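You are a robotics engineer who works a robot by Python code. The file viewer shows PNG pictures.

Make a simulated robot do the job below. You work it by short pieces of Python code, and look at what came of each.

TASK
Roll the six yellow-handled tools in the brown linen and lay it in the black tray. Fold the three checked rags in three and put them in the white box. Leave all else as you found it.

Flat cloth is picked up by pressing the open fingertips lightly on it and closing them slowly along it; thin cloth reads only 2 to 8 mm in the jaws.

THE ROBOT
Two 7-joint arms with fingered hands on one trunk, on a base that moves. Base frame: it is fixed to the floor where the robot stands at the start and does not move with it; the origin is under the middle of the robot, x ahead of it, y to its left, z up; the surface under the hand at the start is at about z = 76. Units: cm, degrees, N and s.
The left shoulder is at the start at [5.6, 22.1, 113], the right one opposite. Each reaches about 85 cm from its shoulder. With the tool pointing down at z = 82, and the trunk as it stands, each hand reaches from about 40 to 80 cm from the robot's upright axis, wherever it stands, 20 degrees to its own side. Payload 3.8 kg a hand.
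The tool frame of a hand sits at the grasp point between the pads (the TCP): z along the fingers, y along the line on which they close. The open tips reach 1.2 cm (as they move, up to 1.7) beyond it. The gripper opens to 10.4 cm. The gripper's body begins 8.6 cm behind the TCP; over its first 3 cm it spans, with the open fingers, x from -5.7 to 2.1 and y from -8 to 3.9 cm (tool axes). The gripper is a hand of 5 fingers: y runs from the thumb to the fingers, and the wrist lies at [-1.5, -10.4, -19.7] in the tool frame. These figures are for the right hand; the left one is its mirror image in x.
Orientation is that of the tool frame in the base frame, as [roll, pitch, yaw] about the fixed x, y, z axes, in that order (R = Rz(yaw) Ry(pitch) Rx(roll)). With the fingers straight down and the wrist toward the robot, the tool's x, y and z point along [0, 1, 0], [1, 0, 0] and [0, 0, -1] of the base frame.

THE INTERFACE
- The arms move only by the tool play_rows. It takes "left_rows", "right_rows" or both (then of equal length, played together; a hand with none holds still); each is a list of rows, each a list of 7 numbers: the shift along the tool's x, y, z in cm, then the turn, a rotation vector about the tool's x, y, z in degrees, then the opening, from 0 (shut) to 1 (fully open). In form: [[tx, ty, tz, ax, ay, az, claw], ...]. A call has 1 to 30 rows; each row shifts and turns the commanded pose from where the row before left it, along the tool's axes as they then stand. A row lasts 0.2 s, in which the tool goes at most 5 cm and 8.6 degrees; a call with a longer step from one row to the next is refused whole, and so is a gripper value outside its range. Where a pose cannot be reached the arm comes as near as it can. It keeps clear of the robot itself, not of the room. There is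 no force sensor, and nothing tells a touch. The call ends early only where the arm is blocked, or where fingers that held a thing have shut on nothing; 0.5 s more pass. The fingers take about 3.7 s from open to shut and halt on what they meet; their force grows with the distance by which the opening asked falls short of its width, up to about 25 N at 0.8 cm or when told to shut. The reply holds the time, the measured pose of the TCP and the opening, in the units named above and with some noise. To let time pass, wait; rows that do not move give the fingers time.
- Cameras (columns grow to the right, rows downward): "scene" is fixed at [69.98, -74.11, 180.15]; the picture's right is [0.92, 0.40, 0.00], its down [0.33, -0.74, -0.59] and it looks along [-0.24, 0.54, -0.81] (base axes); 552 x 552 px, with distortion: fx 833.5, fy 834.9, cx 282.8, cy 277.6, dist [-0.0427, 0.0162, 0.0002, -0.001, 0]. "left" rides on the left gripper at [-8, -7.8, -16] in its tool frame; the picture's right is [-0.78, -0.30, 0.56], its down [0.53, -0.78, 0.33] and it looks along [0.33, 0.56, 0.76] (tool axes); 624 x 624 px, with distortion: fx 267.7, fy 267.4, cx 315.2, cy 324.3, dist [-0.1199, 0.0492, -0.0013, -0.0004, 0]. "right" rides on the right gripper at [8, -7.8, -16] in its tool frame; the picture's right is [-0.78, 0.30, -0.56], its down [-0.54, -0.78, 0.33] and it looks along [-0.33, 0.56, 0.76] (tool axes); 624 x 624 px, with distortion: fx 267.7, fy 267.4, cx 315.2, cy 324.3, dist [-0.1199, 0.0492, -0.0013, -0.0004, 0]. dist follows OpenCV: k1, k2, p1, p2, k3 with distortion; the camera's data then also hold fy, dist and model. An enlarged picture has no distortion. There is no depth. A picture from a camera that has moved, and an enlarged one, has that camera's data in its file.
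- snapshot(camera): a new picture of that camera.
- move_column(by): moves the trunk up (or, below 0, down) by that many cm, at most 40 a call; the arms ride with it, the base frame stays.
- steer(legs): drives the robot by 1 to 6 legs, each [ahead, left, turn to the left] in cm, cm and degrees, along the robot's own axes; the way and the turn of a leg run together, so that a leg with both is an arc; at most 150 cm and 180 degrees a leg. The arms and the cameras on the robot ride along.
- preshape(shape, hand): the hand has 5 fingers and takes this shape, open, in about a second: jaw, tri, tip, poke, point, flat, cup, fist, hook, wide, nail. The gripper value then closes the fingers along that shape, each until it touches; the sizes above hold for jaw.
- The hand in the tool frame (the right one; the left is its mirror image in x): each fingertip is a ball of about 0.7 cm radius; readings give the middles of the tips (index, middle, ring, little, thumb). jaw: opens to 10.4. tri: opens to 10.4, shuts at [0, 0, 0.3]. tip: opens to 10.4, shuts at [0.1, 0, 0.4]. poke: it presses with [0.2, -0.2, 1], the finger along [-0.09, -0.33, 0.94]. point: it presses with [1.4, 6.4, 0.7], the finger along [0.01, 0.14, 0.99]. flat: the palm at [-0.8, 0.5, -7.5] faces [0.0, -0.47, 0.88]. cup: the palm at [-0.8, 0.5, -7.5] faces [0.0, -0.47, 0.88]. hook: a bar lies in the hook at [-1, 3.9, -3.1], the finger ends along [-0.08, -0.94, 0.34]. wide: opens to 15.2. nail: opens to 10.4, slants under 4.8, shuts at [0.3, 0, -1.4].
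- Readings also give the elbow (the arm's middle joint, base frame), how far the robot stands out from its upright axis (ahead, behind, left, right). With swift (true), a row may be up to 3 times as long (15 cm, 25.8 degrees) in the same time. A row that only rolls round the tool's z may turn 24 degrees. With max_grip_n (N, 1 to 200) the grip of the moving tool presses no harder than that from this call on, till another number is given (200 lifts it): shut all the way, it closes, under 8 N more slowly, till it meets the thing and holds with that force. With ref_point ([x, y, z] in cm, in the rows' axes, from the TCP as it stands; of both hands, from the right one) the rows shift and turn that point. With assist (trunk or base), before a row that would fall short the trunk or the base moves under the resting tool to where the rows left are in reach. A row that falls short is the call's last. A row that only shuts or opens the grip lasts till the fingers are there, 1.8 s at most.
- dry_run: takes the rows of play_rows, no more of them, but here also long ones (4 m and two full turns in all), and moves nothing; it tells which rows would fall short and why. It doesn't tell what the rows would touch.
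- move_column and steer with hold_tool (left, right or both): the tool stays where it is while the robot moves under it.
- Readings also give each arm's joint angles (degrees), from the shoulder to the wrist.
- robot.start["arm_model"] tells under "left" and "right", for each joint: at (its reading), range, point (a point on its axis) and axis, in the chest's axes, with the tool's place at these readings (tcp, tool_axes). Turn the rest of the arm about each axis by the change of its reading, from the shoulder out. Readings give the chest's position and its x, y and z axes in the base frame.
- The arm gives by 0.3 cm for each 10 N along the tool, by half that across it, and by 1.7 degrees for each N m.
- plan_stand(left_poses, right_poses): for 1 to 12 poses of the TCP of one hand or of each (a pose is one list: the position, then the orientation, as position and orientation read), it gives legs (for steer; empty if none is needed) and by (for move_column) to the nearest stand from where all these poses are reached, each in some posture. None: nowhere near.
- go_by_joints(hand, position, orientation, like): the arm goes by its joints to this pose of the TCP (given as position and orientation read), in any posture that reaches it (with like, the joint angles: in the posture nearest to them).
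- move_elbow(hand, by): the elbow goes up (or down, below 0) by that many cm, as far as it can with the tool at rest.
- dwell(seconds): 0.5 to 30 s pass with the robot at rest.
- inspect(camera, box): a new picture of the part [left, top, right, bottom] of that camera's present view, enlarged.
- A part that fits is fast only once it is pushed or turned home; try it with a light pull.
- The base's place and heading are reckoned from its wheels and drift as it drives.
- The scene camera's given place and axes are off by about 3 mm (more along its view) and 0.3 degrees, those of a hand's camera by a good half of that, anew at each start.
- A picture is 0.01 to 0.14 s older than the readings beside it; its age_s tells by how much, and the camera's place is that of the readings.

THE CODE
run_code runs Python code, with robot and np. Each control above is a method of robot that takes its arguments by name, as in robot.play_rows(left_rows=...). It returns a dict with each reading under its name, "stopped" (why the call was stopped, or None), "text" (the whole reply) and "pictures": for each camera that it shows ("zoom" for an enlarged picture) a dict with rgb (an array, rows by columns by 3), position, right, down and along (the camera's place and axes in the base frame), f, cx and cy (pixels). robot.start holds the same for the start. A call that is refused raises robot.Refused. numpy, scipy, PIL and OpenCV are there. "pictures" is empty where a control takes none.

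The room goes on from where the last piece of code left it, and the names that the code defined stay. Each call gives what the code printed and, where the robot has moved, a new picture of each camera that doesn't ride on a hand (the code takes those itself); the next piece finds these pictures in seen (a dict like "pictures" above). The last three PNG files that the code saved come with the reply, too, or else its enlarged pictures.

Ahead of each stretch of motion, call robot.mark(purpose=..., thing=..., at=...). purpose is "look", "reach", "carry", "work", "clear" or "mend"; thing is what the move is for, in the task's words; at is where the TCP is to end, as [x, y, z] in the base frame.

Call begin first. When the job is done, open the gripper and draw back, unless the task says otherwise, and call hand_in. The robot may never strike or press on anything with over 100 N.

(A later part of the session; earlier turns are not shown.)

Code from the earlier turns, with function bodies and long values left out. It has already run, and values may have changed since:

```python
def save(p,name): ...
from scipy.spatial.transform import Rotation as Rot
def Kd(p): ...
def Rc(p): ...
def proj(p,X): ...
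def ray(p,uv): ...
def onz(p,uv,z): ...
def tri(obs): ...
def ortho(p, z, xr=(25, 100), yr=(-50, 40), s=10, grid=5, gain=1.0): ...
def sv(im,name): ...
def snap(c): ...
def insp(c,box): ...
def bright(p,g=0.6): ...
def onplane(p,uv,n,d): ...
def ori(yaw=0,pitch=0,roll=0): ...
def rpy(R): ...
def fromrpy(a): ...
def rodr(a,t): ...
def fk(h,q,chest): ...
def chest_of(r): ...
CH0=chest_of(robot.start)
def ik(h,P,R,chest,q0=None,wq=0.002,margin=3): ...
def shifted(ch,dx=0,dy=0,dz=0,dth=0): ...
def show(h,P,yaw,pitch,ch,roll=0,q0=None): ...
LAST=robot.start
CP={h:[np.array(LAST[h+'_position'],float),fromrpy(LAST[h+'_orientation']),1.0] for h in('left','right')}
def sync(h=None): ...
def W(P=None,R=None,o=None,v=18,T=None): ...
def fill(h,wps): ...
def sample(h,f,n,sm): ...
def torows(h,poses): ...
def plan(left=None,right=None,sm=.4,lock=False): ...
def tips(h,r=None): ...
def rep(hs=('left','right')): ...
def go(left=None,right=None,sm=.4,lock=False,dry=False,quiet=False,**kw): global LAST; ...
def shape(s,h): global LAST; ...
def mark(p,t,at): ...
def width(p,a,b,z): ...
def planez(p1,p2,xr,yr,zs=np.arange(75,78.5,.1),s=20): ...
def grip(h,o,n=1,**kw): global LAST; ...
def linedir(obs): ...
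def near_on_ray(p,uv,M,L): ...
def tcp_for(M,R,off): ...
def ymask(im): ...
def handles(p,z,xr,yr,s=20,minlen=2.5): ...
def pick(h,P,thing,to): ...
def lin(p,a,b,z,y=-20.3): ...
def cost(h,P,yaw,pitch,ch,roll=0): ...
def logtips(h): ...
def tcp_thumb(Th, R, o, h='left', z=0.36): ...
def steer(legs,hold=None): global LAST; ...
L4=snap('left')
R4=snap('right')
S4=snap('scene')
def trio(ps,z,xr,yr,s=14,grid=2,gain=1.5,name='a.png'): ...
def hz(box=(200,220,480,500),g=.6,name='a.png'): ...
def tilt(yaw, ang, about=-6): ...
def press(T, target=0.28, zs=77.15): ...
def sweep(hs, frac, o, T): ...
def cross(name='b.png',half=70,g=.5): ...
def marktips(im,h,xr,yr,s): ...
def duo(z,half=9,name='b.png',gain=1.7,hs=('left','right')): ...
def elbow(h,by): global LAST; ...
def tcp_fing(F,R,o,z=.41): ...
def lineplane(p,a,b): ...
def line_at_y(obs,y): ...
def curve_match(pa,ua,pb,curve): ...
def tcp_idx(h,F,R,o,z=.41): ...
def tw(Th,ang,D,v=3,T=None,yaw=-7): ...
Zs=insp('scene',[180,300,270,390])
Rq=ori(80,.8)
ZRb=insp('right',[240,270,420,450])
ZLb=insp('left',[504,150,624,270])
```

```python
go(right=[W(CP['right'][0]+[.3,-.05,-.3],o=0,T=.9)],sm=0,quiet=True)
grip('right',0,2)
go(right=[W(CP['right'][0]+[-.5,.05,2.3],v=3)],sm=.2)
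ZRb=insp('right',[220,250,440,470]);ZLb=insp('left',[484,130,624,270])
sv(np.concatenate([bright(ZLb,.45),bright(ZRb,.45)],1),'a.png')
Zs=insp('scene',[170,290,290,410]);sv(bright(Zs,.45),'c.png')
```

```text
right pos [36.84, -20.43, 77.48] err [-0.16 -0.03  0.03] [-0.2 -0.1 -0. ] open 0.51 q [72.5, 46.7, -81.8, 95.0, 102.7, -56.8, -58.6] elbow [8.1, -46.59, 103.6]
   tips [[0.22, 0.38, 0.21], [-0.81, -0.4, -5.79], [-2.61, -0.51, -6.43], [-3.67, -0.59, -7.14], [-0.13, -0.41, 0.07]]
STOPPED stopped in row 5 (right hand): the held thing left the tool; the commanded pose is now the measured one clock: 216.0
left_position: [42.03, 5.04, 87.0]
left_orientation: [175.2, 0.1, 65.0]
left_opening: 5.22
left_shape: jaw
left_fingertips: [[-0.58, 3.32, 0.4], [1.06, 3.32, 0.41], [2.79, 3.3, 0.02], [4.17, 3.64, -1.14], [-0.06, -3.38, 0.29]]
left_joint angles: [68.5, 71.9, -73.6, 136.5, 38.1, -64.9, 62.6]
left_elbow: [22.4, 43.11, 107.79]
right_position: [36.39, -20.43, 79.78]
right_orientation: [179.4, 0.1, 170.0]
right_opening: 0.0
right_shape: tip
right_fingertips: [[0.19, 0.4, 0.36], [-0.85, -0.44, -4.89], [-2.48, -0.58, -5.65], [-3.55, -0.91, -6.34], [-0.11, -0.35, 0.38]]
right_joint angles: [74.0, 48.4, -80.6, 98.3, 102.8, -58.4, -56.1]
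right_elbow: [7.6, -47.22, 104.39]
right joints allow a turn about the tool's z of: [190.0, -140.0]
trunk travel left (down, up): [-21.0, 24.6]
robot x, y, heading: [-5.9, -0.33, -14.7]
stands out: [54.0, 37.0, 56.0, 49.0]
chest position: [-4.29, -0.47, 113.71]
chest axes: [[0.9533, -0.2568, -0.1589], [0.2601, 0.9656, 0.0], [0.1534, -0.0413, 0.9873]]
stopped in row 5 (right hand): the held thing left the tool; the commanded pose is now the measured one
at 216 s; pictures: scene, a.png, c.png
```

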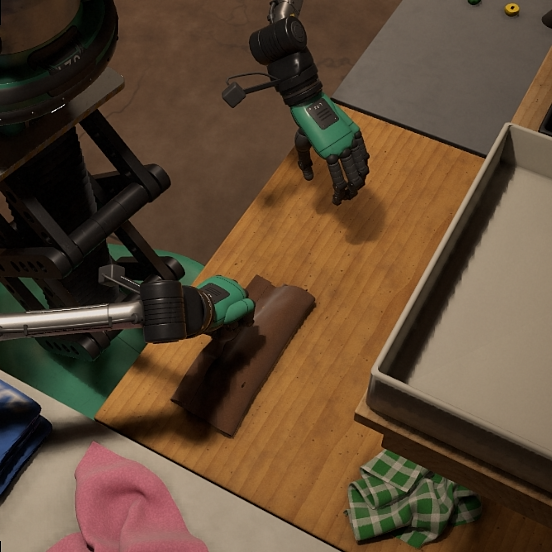

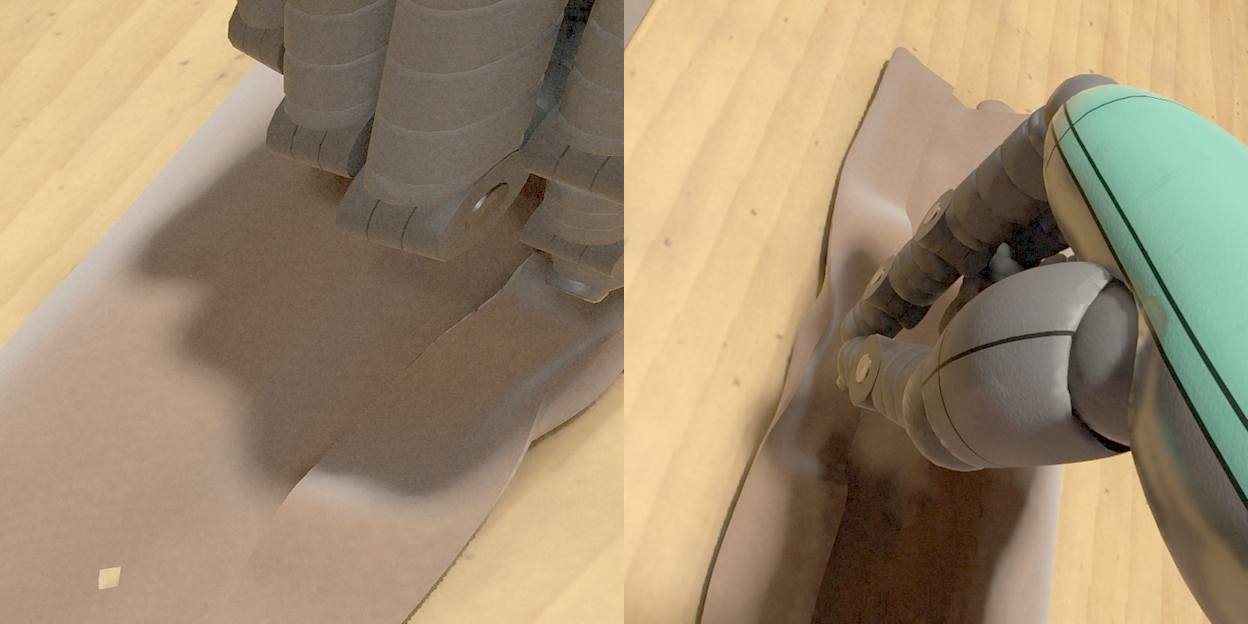

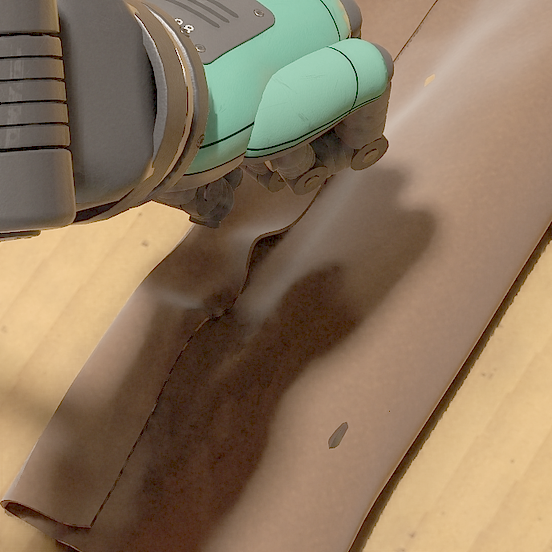

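```python
mark('reach','brown linen with the tools (middle of the bundle)',[41.5,-20.3,78])
go(right=[W(CP['right'][0]+[0,0,4],v=8,o=.3)],sm=.2,quiet=True)
shape('jaw','right')
Rg=ori(-7,-3)
go(right=[W([41.5,-20.0,82.5],Rg,.72)])
R5=snap('right');L5=snap('left');S5=snap('scene')
ims=[marktips(ortho(p,77.6,(30,52),(-36,-4),16,2,1.6),'right',(30,52),(-36,-4),16) for p in(L5,R5,S5)];sv(np.concatenate(ims,1),'b.png')
print(tips('right').round(2))
```

```text
right jaw 9.57 [[0.56, 5.45, 0.42], [-1.21, 5.11, 0.41], [-2.72, 5.21, 0.17], [-4.42, 4.56, -1.47], [0.0, -6.01, 0.18]]
t 222.3
right pos [41.5, -19.97, 82.47] err [ 0.    0.03 -0.03] [0.2 0.1 0.2] open 7.53 q [76.0, 41.9, -82.3, 111.9, 40.8, -73.2, 65.6] elbow [10.37, -45.32, 104.3]
   tips [[0.6, 4.52, 0.46], [-1.05, 4.54, 0.41], [-2.7, 4.54, 0.12], [-4.32, 4.66, -1.32], [0.01, -4.49, 0.32]]
[[ 46.03 -19.9   81.77]
 [ 45.86 -21.54  81.81]
 [ 45.68 -23.19  82.1 ]
 [ 45.68 -24.82  83.52]
 [ 37.03 -19.43  82.39]]
at 222 s; pictures: scene, b.png
```

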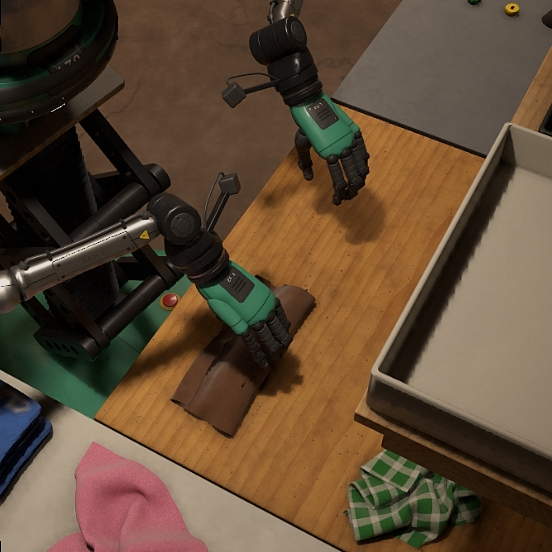

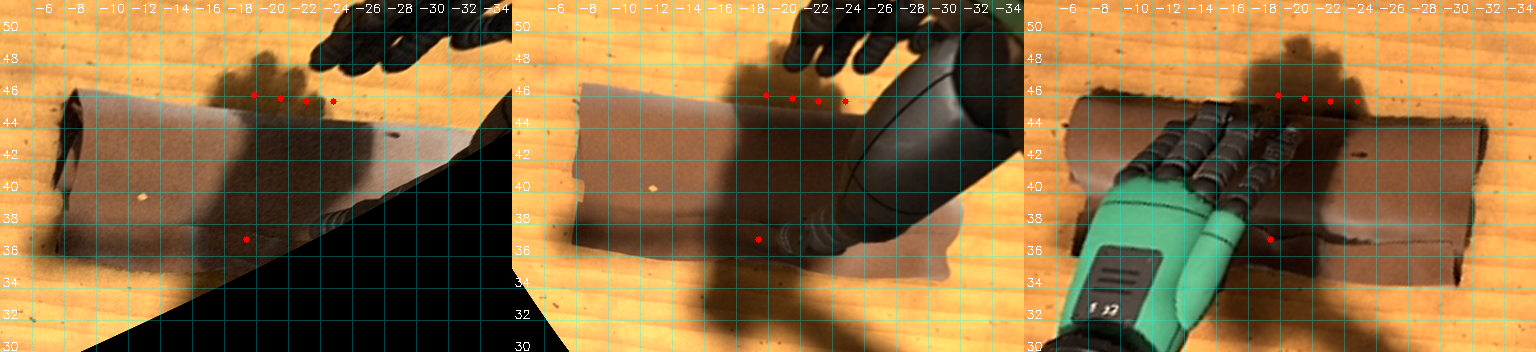

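```python
go(right=[W([42.3,-20.7,79.2],o=.7,v=5),W([41.85,-20.65,78.0],v=3)],sm=.2,quiet=True)
print(tips('right').round(2))
grip('right',0,3,max_grip_n=8)
print(tips('right').round(2))
ZRb=insp('right',[120,180,440,500]);ZLb=insp('left',[404,110,624,330])
sv(np.concatenate([bright(ZLb,.45),bright(ZRb,.45)],1),'a.png')
Zs=insp('scene',[160,270,330,440]);sv(bright(Zs,.45),'c.png')
```

```text
[[ 46.18 -20.47  77.37]
 [ 45.95 -22.11  77.34]
 [ 45.85 -23.76  77.79]
 [ 45.74 -25.19  79.01]
 [ 37.48 -20.08  77.91]]
right pos [41.92, -20.61, 78.47] err [0.07 0.04 0.47] [-0.  -0.1 -0.1] open 3.66 q [73.4, 41.2, -85.0, 108.2, 36.8, -68.6, 66.6] elbow [10.2, -44.89, 102.89]
   tips [[0.64, 1.23, 0.43], [-1.13, 1.05, 0.33], [-2.8, 0.62, 0.11], [-4.31, 4.25, -1.2], [0.05, -4.58, 0.33]]
[[ 43.2  -20.12  77.98]
 [ 42.8  -21.86  78.09]
 [ 42.18 -23.46  78.33]
 [ 45.66 -25.42  79.45]
 [ 37.37 -19.99  78.37]]
at 228 s; pictures: scene, a.png, c.png
```

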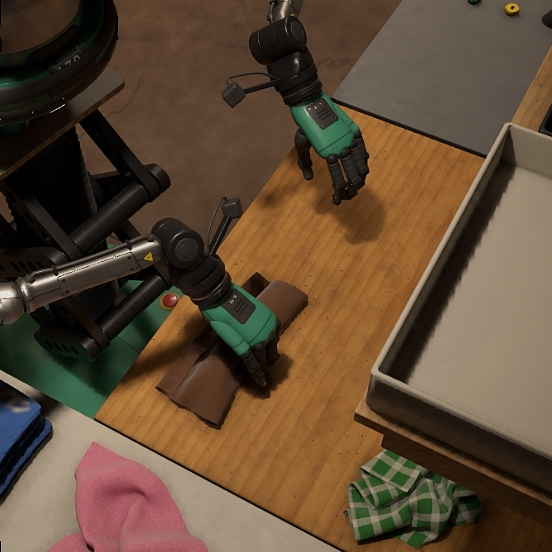

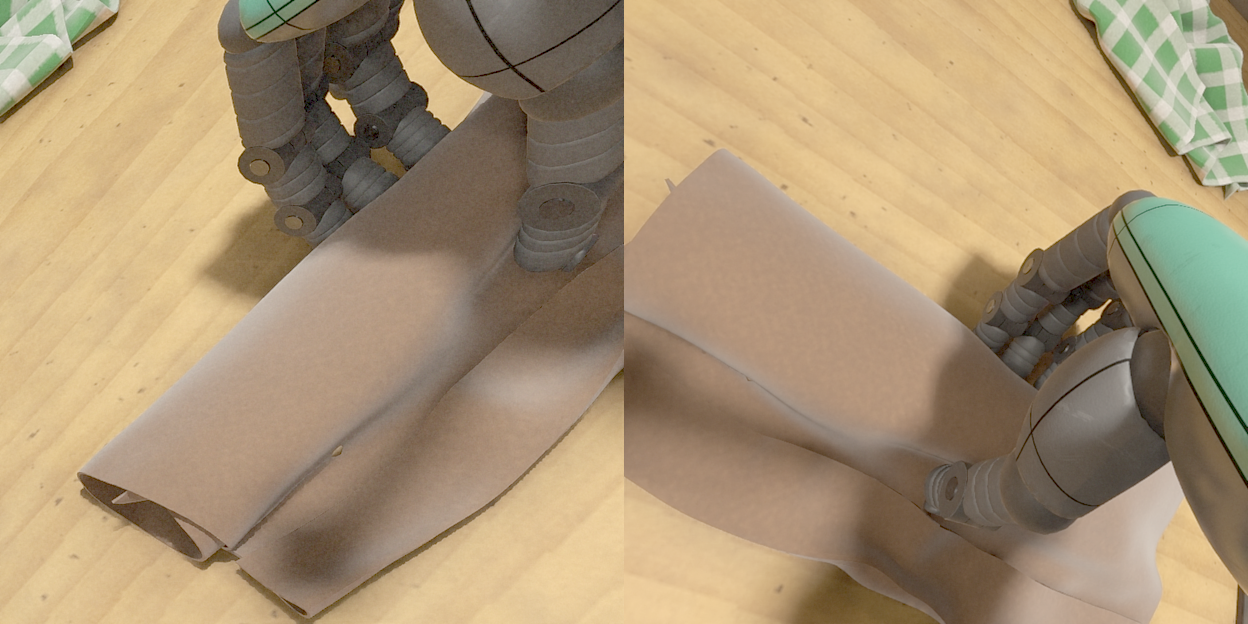

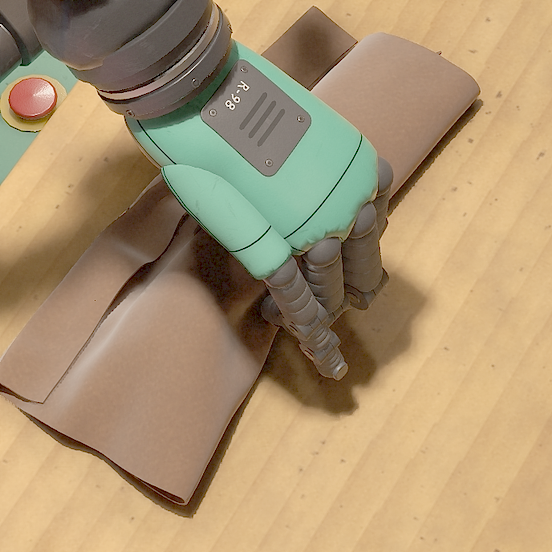

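```python
mark('mend','brown linen with the tools (get the thumb down its near side)',[37,-20,77.7])
go(right=[W(CP['right'][0]+[0,0,.25],o=.72,T=1.3)],sm=0,max_grip_n=200)
print(tips('right').round(2)[[0,4]])
def twy(x,z,ang,D,**k): return tw(np.array([x,-20.0-.123*(x-37.4),z]),ang,D,**k)
go(right=[twy(35.6,78.45,-3,8.9),twy(34.0,78.2,-2,8.9)],sm=.2)
print(tips('right').round(2)[[0,4]])
ZRb=insp('right',[120,180,440,500]);ZLb=insp('left',[404,130,624,350])
sv(np.concatenate([bright(ZLb,.45),bright(ZRb,.45)],1),'a.png')
Zs=insp('scene',[130,260,310,440]);sv(bright(Zs,.45),'c.png')
```

```text
t 233.1
right pos [41.85, -20.6, 78.22] err [ 0.    0.05 -0.03] [ 0.1 -0.  -0.1] open 7.59 q [73.2, 41.3, -85.1, 108.2, 36.7, -68.4, 66.7] elbow [10.2, -44.89, 102.89]
   tips [[0.57, 4.44, 0.46], [-1.04, 4.4, 0.39], [-2.66, 4.46, 0.11], [-4.38, 4.54, -1.35], [-0.01, -4.5, 0.35]]
[[ 46.3  -20.58  77.53]
 [ 37.37 -20.05  78.11]]
t 235.0
right pos [38.41, -20.14, 78.45] err [-0.02 -0.01  0.05] [ 0.   0.2 -0.2] open 7.47 q [71.2, 45.2, -85.4, 116.5, 32.8, -71.1, 70.6] elbow [8.41, -46.1, 102.7]
   tips [[0.56, 4.53, 0.42], [-1.04, 4.4, 0.39], [-2.66, 4.46, 0.11], [-4.38, 4.54, -1.35], [-0.06, -4.61, 0.27]]
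[[ 42.96 -20.15  77.86]
 [ 33.82 -19.62  78.36]]
at 235 s; pictures: scene, a.png, c.png
```

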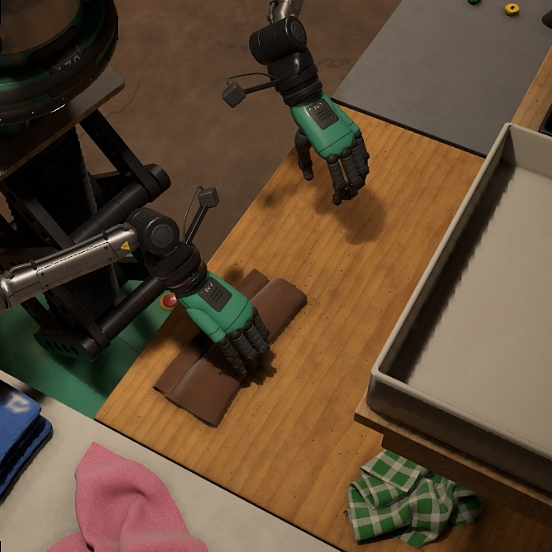

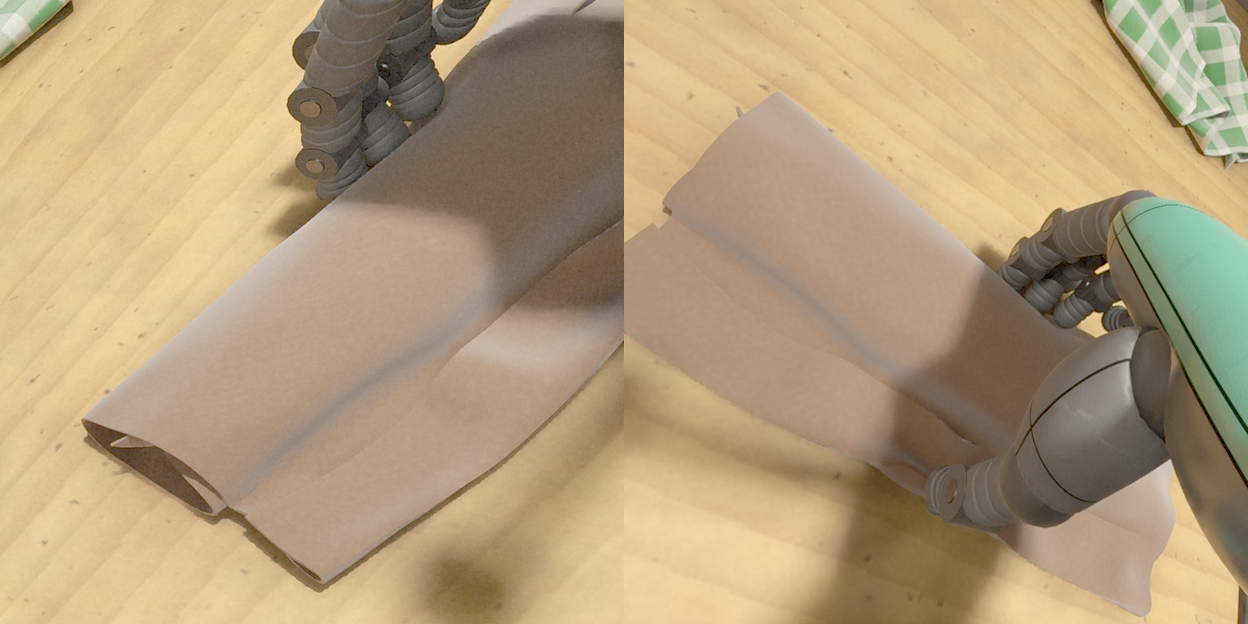

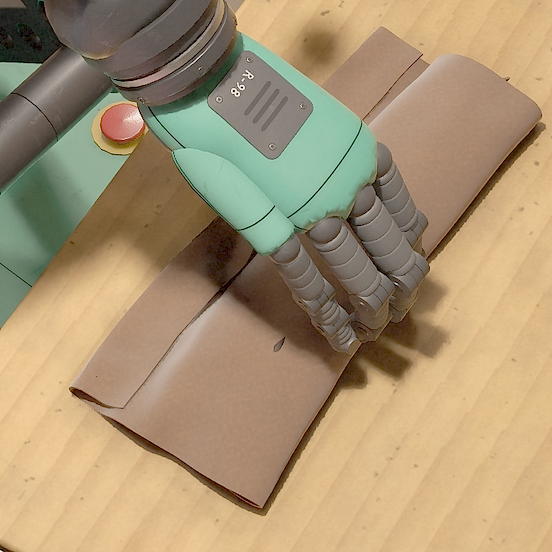

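```python
ims=[marktips(ortho(p,77.2,(28,48),(-34,-4),17,1,1.7),'right',(28,48),(-34,-4),17) for p in(ZLb,ZRb,Zs)];sv(np.concatenate(ims,1),'b.png')
print('hem',line_at_y([(ZRb,(170,330),(345,442)),(Zs,(222,292),(150,372))],-21),line_at_y([(ZLb,(450,355),(610,232)),(Zs,(222,292),(150,372))],-20))
```

```text
hem [35.44 77.55] [35.25 76.65]
at 235 s; pictures: b.png
```

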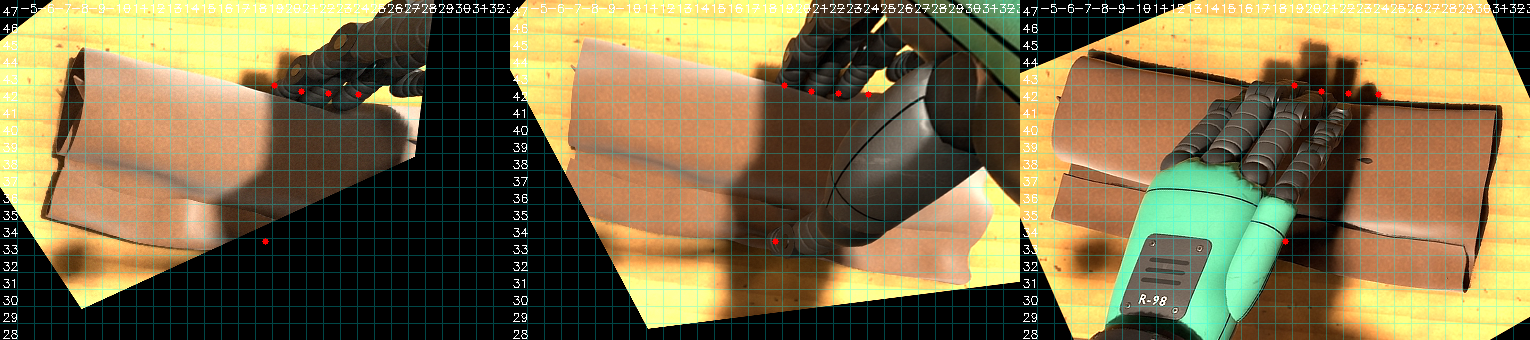

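```python
mark('reach','brown linen with the tools (middle of the bundle)',[39.5,-20,77.7])
def twg(x,z,ang,D,**k): return tw(np.array([x,-19.4,z]),ang,D,yaw=-9.5,**k)
go(right=[twg(34.4,79.2,-1,8.6),twg(35.85,78.9,0,7.7),twg(35.6,77.33,0,7.7)],sm=.2)
print(tips('right').round(2))
grip('right',0,3,max_grip_n=8)
print(tips('right').round(2))
ZRb=insp('right',[120,180,440,500]);ZLb=insp('left',[404,130,624,350])
sv(np.concatenate([bright(ZLb,.45),bright(ZRb,.45)],1),'a.png')
Zs=insp('scene',[130,260,310,440]);sv(bright(Zs,.45),'c.png')
```

```text
t 236.9
right pos [39.42, -20.01, 77.71] err [0.02 0.03 0.02] [-0.2  0.1 -0. ] open 6.39 q [70.7, 43.4, -86.5, 114.6, 28.9, -71.3, 74.2] elbow [8.9, -45.51, 102.18]
   tips [[0.62, 3.88, 0.36], [-1.12, 3.8, 0.38], [-2.73, 3.84, 0.14], [-4.22, 4.06, -1.22], [-0.03, -3.88, 0.35]]
[[ 43.35 -20.04  77.34]
 [ 42.98 -21.74  77.33]
 [ 42.76 -23.34  77.57]
 [ 42.73 -24.84  78.94]
 [ 35.59 -19.4   77.37]]
right pos [39.4, -20.02, 77.82] err [0.   0.02 0.13] [-0.2  0.2 -0. ] open 0.72 q [70.8, 43.4, -86.4, 114.7, 29.1, -71.4, 74.1] elbow [8.9, -45.51, 102.18]
   tips [[0.6, 0.38, 0.36], [-1.18, 0.13, 0.47], [-2.82, 0.09, 0.08], [-4.22, 0.19, -1.17], [0.01, -3.28, 0.33]]
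[[ 39.87 -19.49  77.46]
 [ 39.33 -21.21  77.35]
 [ 39.02 -22.82  77.75]
 [ 38.9  -24.21  79.  ]
 [ 36.17 -19.47  77.5 ]]
at 240 s; pictures: scene, a.png, c.png
```

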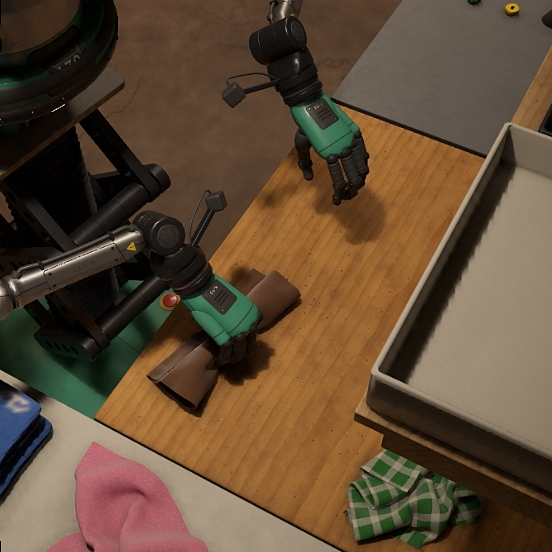

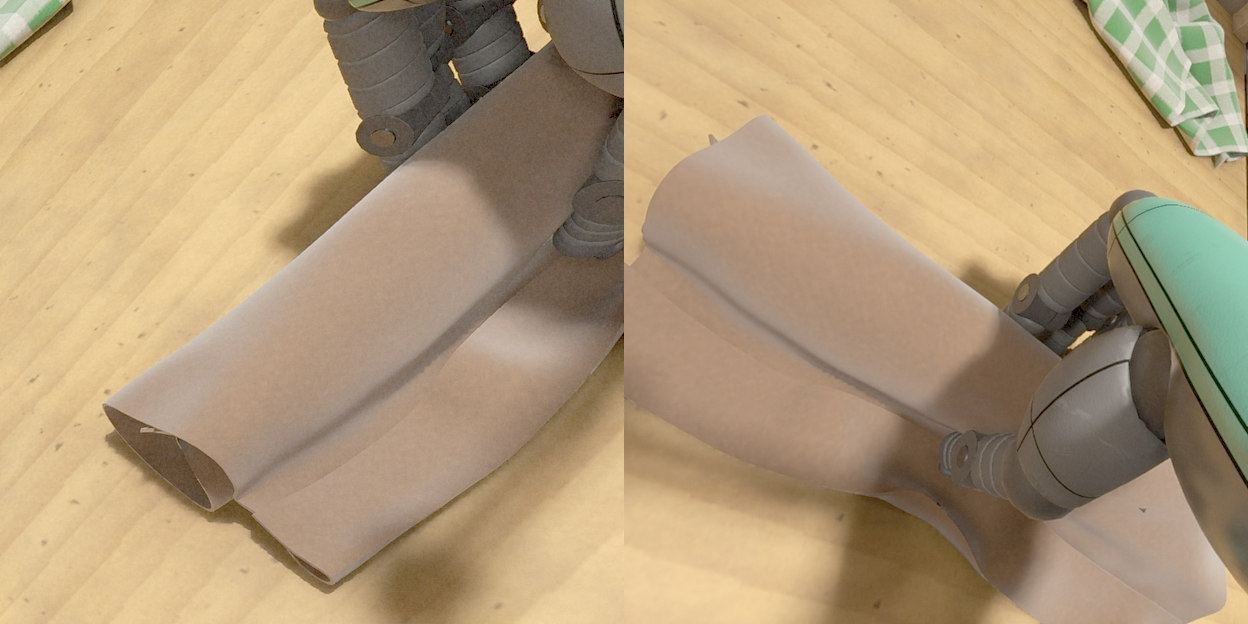

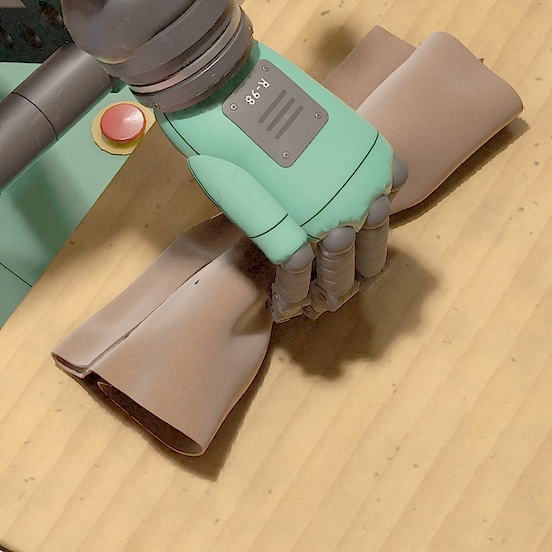

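```python
mark('carry','brown linen with the tools (lift so that the tail hangs)',[41,-20,86])
ok=go(right=[W(CP['right'][0]+[.5,0,2.5],v=3)],sm=.2)
ZRb=insp('right',[120,180,440,500]);ZLb=insp('left',[404,130,624,350])
sv(np.concatenate([bright(ZLb,.45),bright(ZRb,.45)],1),'a.png')
Zs=insp('scene',[130,250,310,430]);sv(bright(Zs,.45),'c.png')
```

```text
t 241.8
right pos [39.88, -19.96, 80.21] err [-0.02  0.08  0.02] [-0.2  0.1 -0. ] open 0.66 q [72.6, 43.5, -84.4, 115.8, 32.1, -73.6, 72.6] elbow [9.32, -45.6, 103.01]
   tips [[0.6, 0.38, 0.36], [-1.13, -0.09, 0.35], [-2.7, -0.07, 0.06], [-4.31, 0.28, -1.11], [0.0, -2.98, 0.29]]
at 244 s; pictures: scene, a.png, c.png
```

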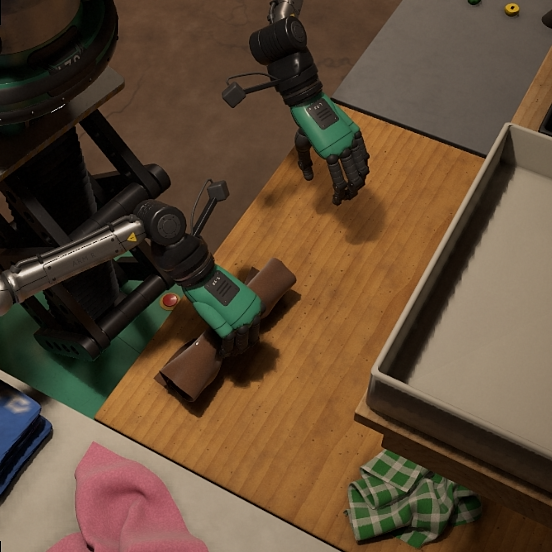

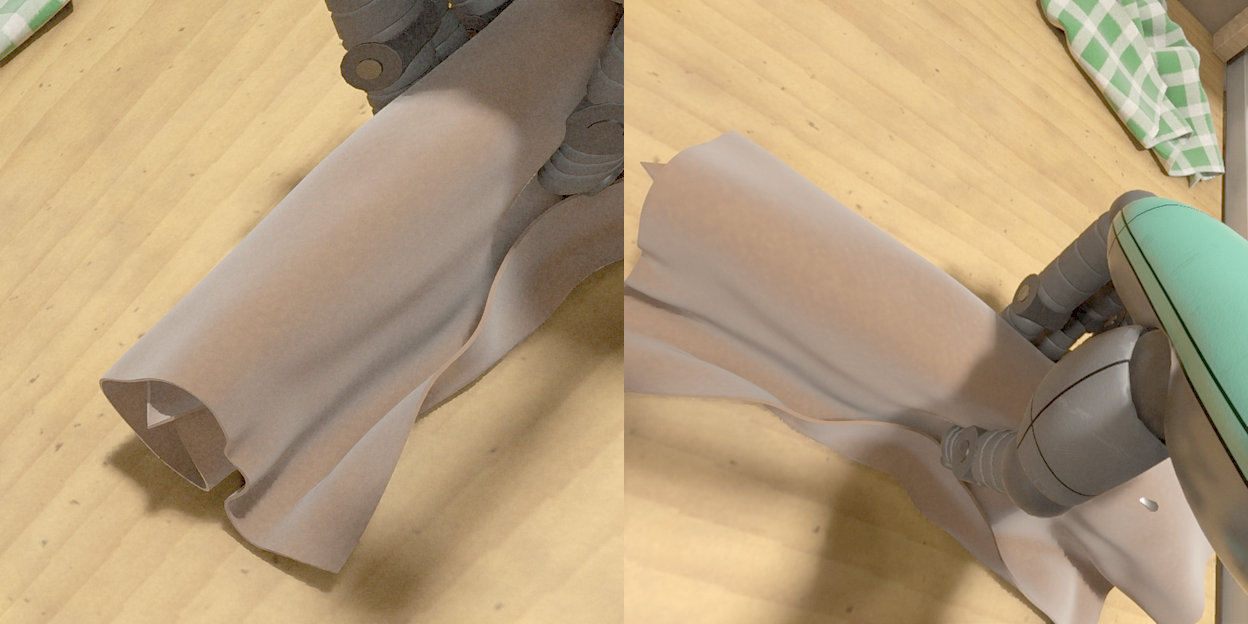

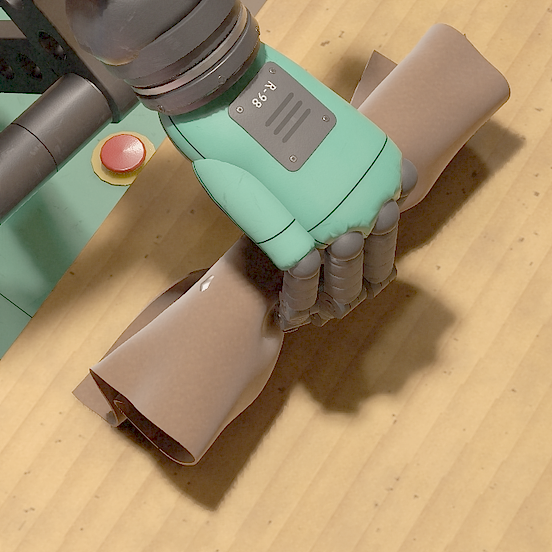

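```python
ok=go(right=[W(CP['right'][0]+[2.5,-.3,5],v=5)],sm=.2)
ZRb=insp('right',[120,220,440,540]);ZLb=insp('left',[404,60,624,280])
sv(np.concatenate([bright(ZLb,.45),bright(ZRb,.45)],1),'a.png')
Zs=insp('scene',[150,240,330,420]);sv(bright(Zs,.45),'c.png')
```

```text
t 249.4
right pos [42.46, -20.32, 85.22] err [0.06 0.02 0.03] [-0.2  0.2 -0. ] open 0.66 q [78.2, 41.7, -81.1, 113.2, 39.8, -76.3, 68.3] elbow [10.8, -45.3, 105.09]
   tips [[0.6, 0.38, 0.36], [-1.13, -0.09, 0.35], [-2.7, -0.07, 0.06], [-4.31, 0.28, -1.11], [0.0, -2.98, 0.29]]
at 251 s; pictures: scene, a.png, c.png
```

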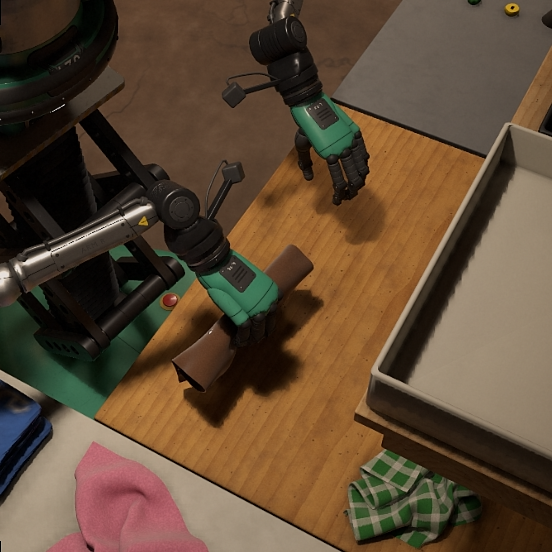

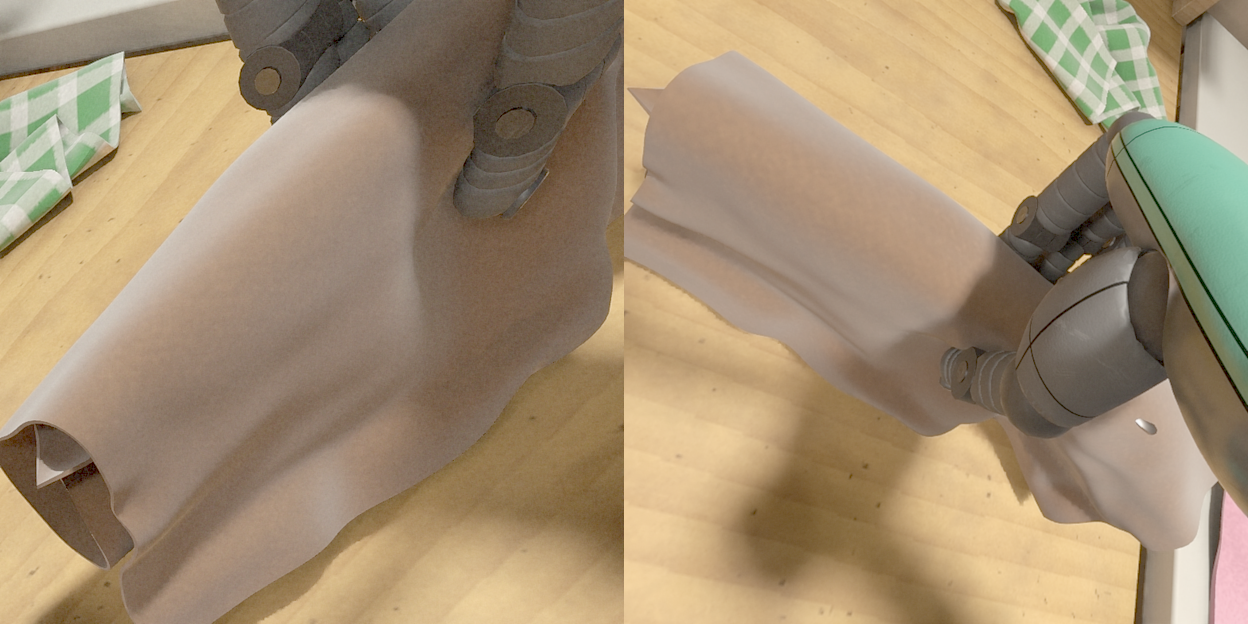

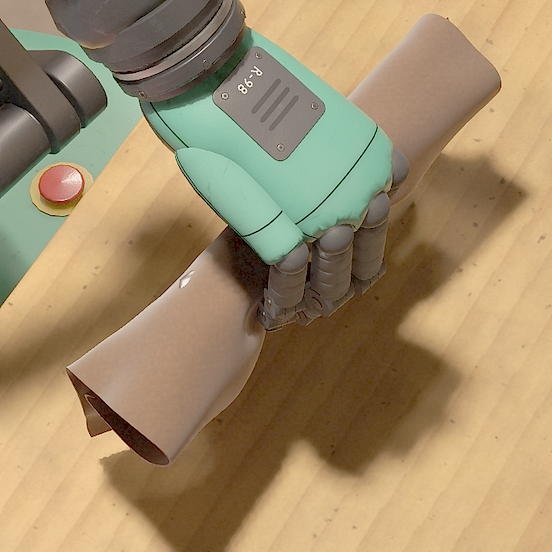

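```python
S6=snap('scene');L6=snap('left');R6=snap('right')
print('estop',tri([(S4,(170,301)),(L4,(515,621))]))
for z in (20,25):
    print(z,[onz(L4,u,z).round(0)[:2] for u in((440,565),(458,527),(540,487),(615,473))],[onz(R4,u,z).round(0)[:2] for u in((0,468),(65,520),(55,595))])
print('chest',LAST['chest position'],LAST['chest axes'])
ps=[[75,12,115]+list(rpy(ori(-5,0))),[80,12,124]+list(rpy(ori(-5,0))),[73,12,115]+list(rpy(ori(-5,10)))]
print(robot.plan_stand(right_poses=ps)['text'])
for dx,dy,dth in((0,8,15),(2,12,15),(2,15,5),(0,5,25),(4,10,20)):
    ch=shifted(CH0,dx,dy,22,dth);print(dx,dy,dth)
    show('right',[75,12,115],-5,0,ch);show('right',[80,12,124],-5,10,ch)
sv(np.concatenate([bright(L6,.55),bright(R6,.55)],1),'a.png')
```

```text
estop (array([ 8.41,  8.39, 33.63]), [0.85, 0.85])
20 [array([17., 19.]), array([20., 10.]), array([ 16., -10.]), array([ 11., -22.])] [array([16., -7.]), array([ 12., -23.]), array([  3., -31.])]
25 [array([18., 17.]), array([20.,  9.]), array([ 17., -10.]), array([ 12., -21.])] [array([17., -8.]), array([ 13., -23.]), array([  5., -30.])]
chest [-4.27, -0.48, 113.72] [[0.9534, -0.2568, -0.1586], [0.2601, 0.9656, 0.0], [0.1531, -0.0413, 0.9873]]
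legs: [[7.5, 7.5, 0.0], [0.0, 0.0, 90.0]]
by: 10.0
0 8 15
r [75, 12, 115] -5 0 0 err 0.00 [ 74.   4. -26.  53.   5. -82.  37.] elbow [ 38.  -5. 125.] wrist [ 64.  11. 135.]
r [80, 12, 124] -5 10 0 err 0.01 [ 87.   2. -27.  40.   2. -74.  36.] elbow [ 39.  -4. 131.] wrist [ 66.  12. 142.]
2 12 15
r [75, 12, 115] -5 0 0 err 0.00 [ 66.  10. -24.  68.   6. -88.  35.] elbow [ 39.  -5. 122.] wrist [ 64.  11. 135.]
r [80, 12, 124] -5 10 0 err 0.00 [ 78.   9. -25.  59.   4. -82.  33.] elbow [ 41.  -4. 127.] wrist [ 66.  12. 142.]
2 15 5
r [75, 12, 115] -5 0 0 err 0.00 [ 73.  -0. -28.  55.   7. -82.  32.] elbow [ 37.  -3. 124.] wrist [ 64.  11. 135.]
r [80, 12, 124] -5 10 0 err 0.01 [ 85.  -3. -28.  43.   5. -73.  31.] elbow [ 38.  -1. 131.] wrist [ 66.  12. 142.]
0 5 25
r [75, 12, 115] -5 0 0 err 0.00 [ 67.  14. -23.  65.   4. -89.  39.] elbow [ 40.  -7. 122.] wrist [ 64.  11. 135.]
r [80, 12, 124] -5 10 0 err 0.00 [ 79.  13. -24.  56.   1. -83.  37.] elbow [ 42.  -6. 128.] wrist [ 66.  12. 142.]
4 10 20
r [75, 12, 115] -5 0 0 err 0.00 [ 61.  15. -22.  79.   6. -94.  38.] elbow [ 42.  -7. 119.] wrist [ 64.  11. 135.]
r [80, 12, 124] -5 10 0 err 0.00 [ 72.  14. -24.  71.   3. -89.  36.] elbow [ 44.  -5. 124.] wrist [ 66.  12. 142.]
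at 251 s; pictures: scene, a.png
```

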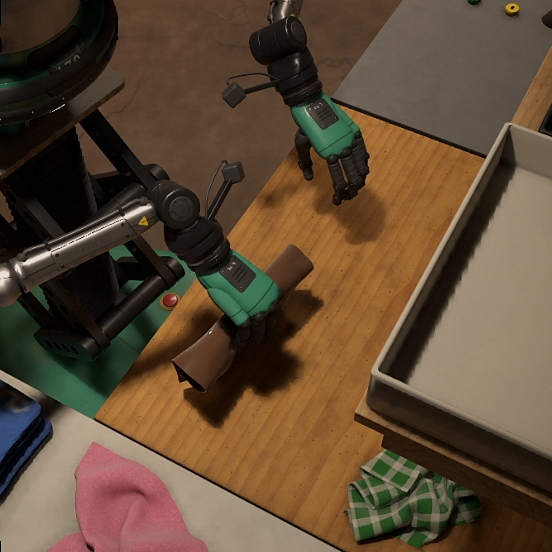

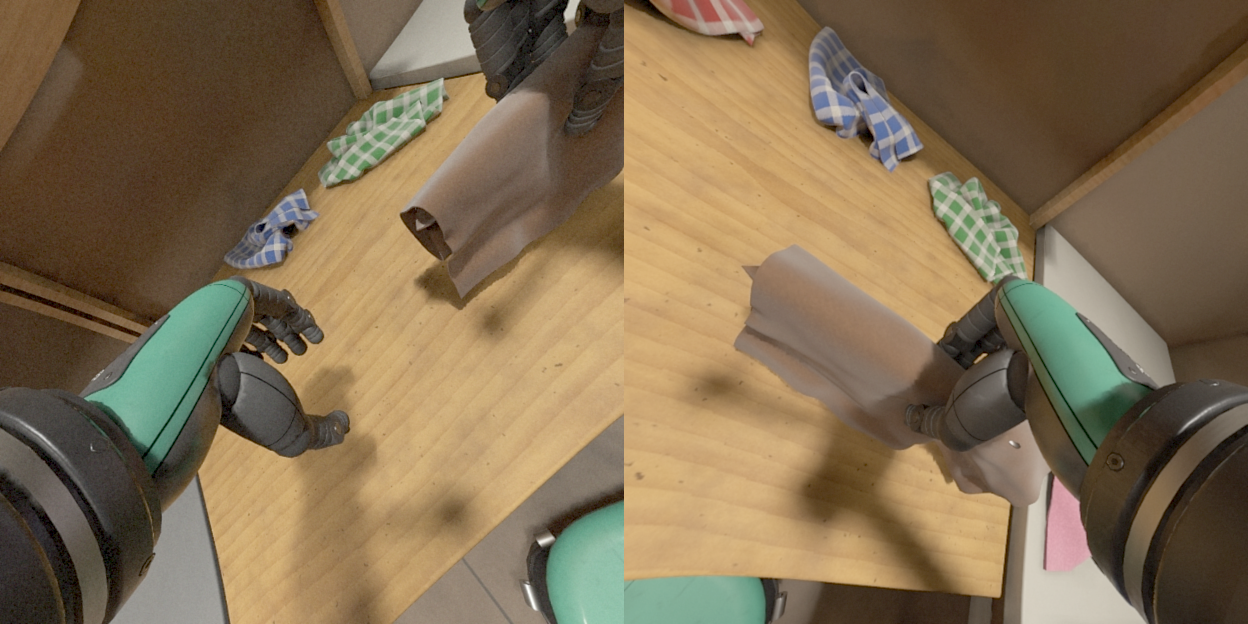

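```python
mark('carry','brown linen roll (to the black tray)',[75,12,115])
def column(by,hold=None):
    global LAST
    LAST=robot.move_column(by=by,**({'hold_tool':hold} if hold else {}));sync()
    print(LAST['stopped'],LAST['trunk travel left (down, up)'],LAST['chest position'],LAST['chest axes'],LAST['stands out']);rep()
column(22)
```

```text
None [-43.0, 2.6] [-8.64, 0.72, 136.1] [[0.9656, -0.2601, -0.0028], [0.2601, 0.9656, 0.0], [0.0027, -0.0007, 1.0]] [56.0, 37.0, 54.0, 42.0]
left pos [42.03, 4.99, 108.92] err [0. 0. 0.] [0. 0. 0.] open 5.22 q [37.3, 60.1, -48.5, 126.6, 36.3, -69.1, 49.4] elbow [18.3, 41.41, 124.19]
   tips [[-0.58, 3.32, 0.4], [1.06, 3.32, 0.41], [2.79, 3.3, 0.02], [4.17, 3.64, -1.14], [-0.06, -3.38, 0.29]]
right pos [42.42, -20.33, 107.1] err [0. 0. 0.] [0. 0. 0.] open 0.66 q [47.5, 30.3, -54.6, 102.7, 28.1, -81.2, 48.6] elbow [5.99, -39.32, 119.51]
   tips [[0.6, 0.38, 0.36], [-1.13, -0.09, 0.35], [-2.7, -0.07, 0.06], [-4.31, 0.28, -1.11], [0.0, -2.98, 0.29]]
at 254 s; pictures: scene
```

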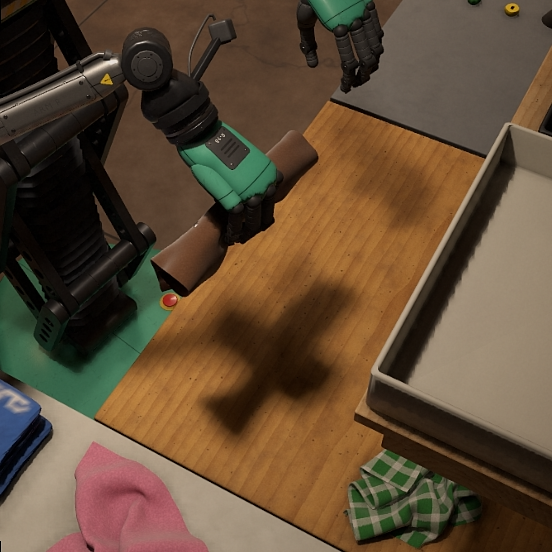

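```python
def chest_at(x,y,th,r=None):
    r=r or LAST;bx,by,bt=r['robot x, y, heading'];cp,cR=chest_of(r)
    Rz=Rot.from_euler('z',th-bt,degrees=True).as_matrix()
    return Rz@(cp-[bx,by,0])+[x,y,0],Rz@cR
def leg_to(x,y,th):
    # straight-chord equivalent of an arc leg
    bx,by,bt=LAST['robot x, y, heading'];d=np.radians(th-bt);c,s=np.cos(np.radians(bt)),np.sin(np.radians(bt))
    v=np.array([c*(x-bx)+s*(y-by),-s*(x-bx)+c*(y-by)])
    if abs(d)>1e-3:
        M=np.array([[np.sin(d),-(1-np.cos(d))],[1-np.cos(d),np.sin(d)]])/d;v=np.linalg.solve(M,v)
    return [float(v[0]),float(v[1]),float(th-bt)]
for st in((5,12,18),(6,14,15),(6,10,22)):
    ch=chest_at(*st);print(st,leg_to(*st))
    show('right',[75,12,115],-5,0,ch);show('right',[80,12,123],-5,5,ch)
steer([leg_to(5.5,12,18)])
```

```text
(5, 12, 18) [11.394530507085218, 12.175899389616083, 32.7]
r [75, 12, 115] -5 0 0 err 0.00 [ 58.  12. -24.  65.   7. -86.  36.] elbow [ 39.  -5. 123.] wrist [ 64.  11. 135.]
r [80, 12, 123] -5 5 0 err 0.00 [ 72.   9. -25.  48.   6. -80.  32.] elbow [ 41.  -3. 130.] wrist [ 68.  12. 142.]
(6, 14, 15) [12.062067088507597, 14.46017377211953, 29.7]
r [75, 12, 115] -5 0 0 err 0.00 [ 57.  11. -25.  67.   7. -86.  35.] elbow [ 38.  -5. 122.] wrist [ 64.  11. 135.]
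r [80, 12, 123] -5 5 0 err 0.00 [ 71.   8. -25.  51.   7. -81.  31.] elbow [ 41.  -2. 129.] wrist [ 68.  12. 142.]
(6, 10, 22) [12.740186925396868, 9.71738291290854, 36.7]
r [75, 12, 115] -5 0 0 err 0.00 [ 54.  15. -23.  71.   6. -90.  39.] elbow [ 40.  -7. 122.] wrist [ 64.  11. 135.]
r [80, 12, 123] -5 5 0 err 0.00 [ 68.  13. -24.  57.   5. -86.  35.] elbow [ 43.  -5. 128.] wrist [ 68.  12. 142.]
None [5.74, 12.11, 17.4] [2.87, 11.24, 136.07] [56.0, 36.0, 54.0, 43.0]
left pos [43.23, 42.19, 109.1] err [0. 0. 0.] [0. 0. 0.] open 5.22 q [37.5, 60.2, -48.4, 126.7, 36.5, -69.2, 49.4] elbow [3.7, 60.29, 124.21]
   tips [[-0.58, 3.32, 0.4], [1.06, 3.32, 0.41], [2.79, 3.3, 0.02], [4.17, 3.64, -1.14], [-0.06, -3.38, 0.29]]
right pos [57.24, 21.06, 107.22] err [0. 0. 0.] [0. 0. 0.] open 0.63 q [47.7, 30.3, -54.6, 102.8, 28.2, -81.3, 48.6] elbow [36.8, -14.29, 119.48]
   tips [[0.6, 0.38, 0.36], [-1.13, -0.09, 0.35], [-2.7, -0.07, 0.06], [-4.31, 0.28, -1.11], [0.05, -2.96, 0.41]]
at 260 s; pictures: scene
```

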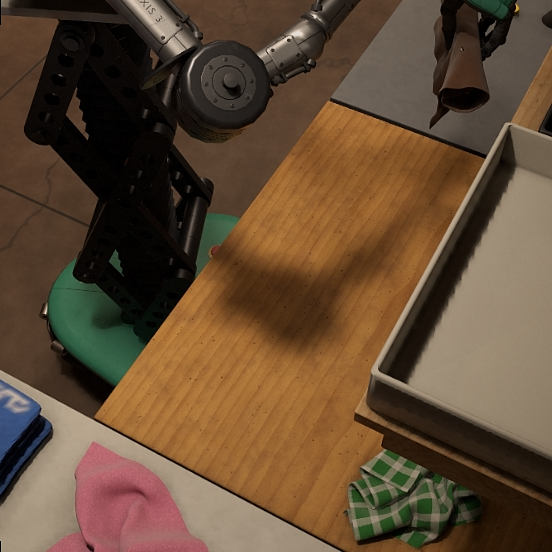

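```python
go(right=[W([56,16,118],ori(5,0),v=14),W([58,13,128],ori(-5,0),v=14),W([64,12,129],v=10)])
R6=snap('right');L6=snap('left')
sv(np.concatenate([bright(L6,.55),bright(R6,.55)],1),'a.png')
sv(ortho(R6,117.7,(60,100),(-15,45),14,2,2.0),'b.png')
```

```text
t 263.1
right pos [64.06, 12.24, 128.95] err [ 0.06  0.24 -0.05] [-0.1  0.1 -0. ] open 0.63 q [78.7, 34.5, -54.0, 94.1, 43.9, -106.3, 61.6] elbow [41.82, -14.69, 132.81]
   tips [[0.6, 0.38, 0.36], [-1.13, -0.09, 0.35], [-2.7, -0.07, 0.06], [-4.31, 0.28, -1.11], [0.05, -2.96, 0.41]]
at 264 s; pictures: scene, a.png, b.png
```

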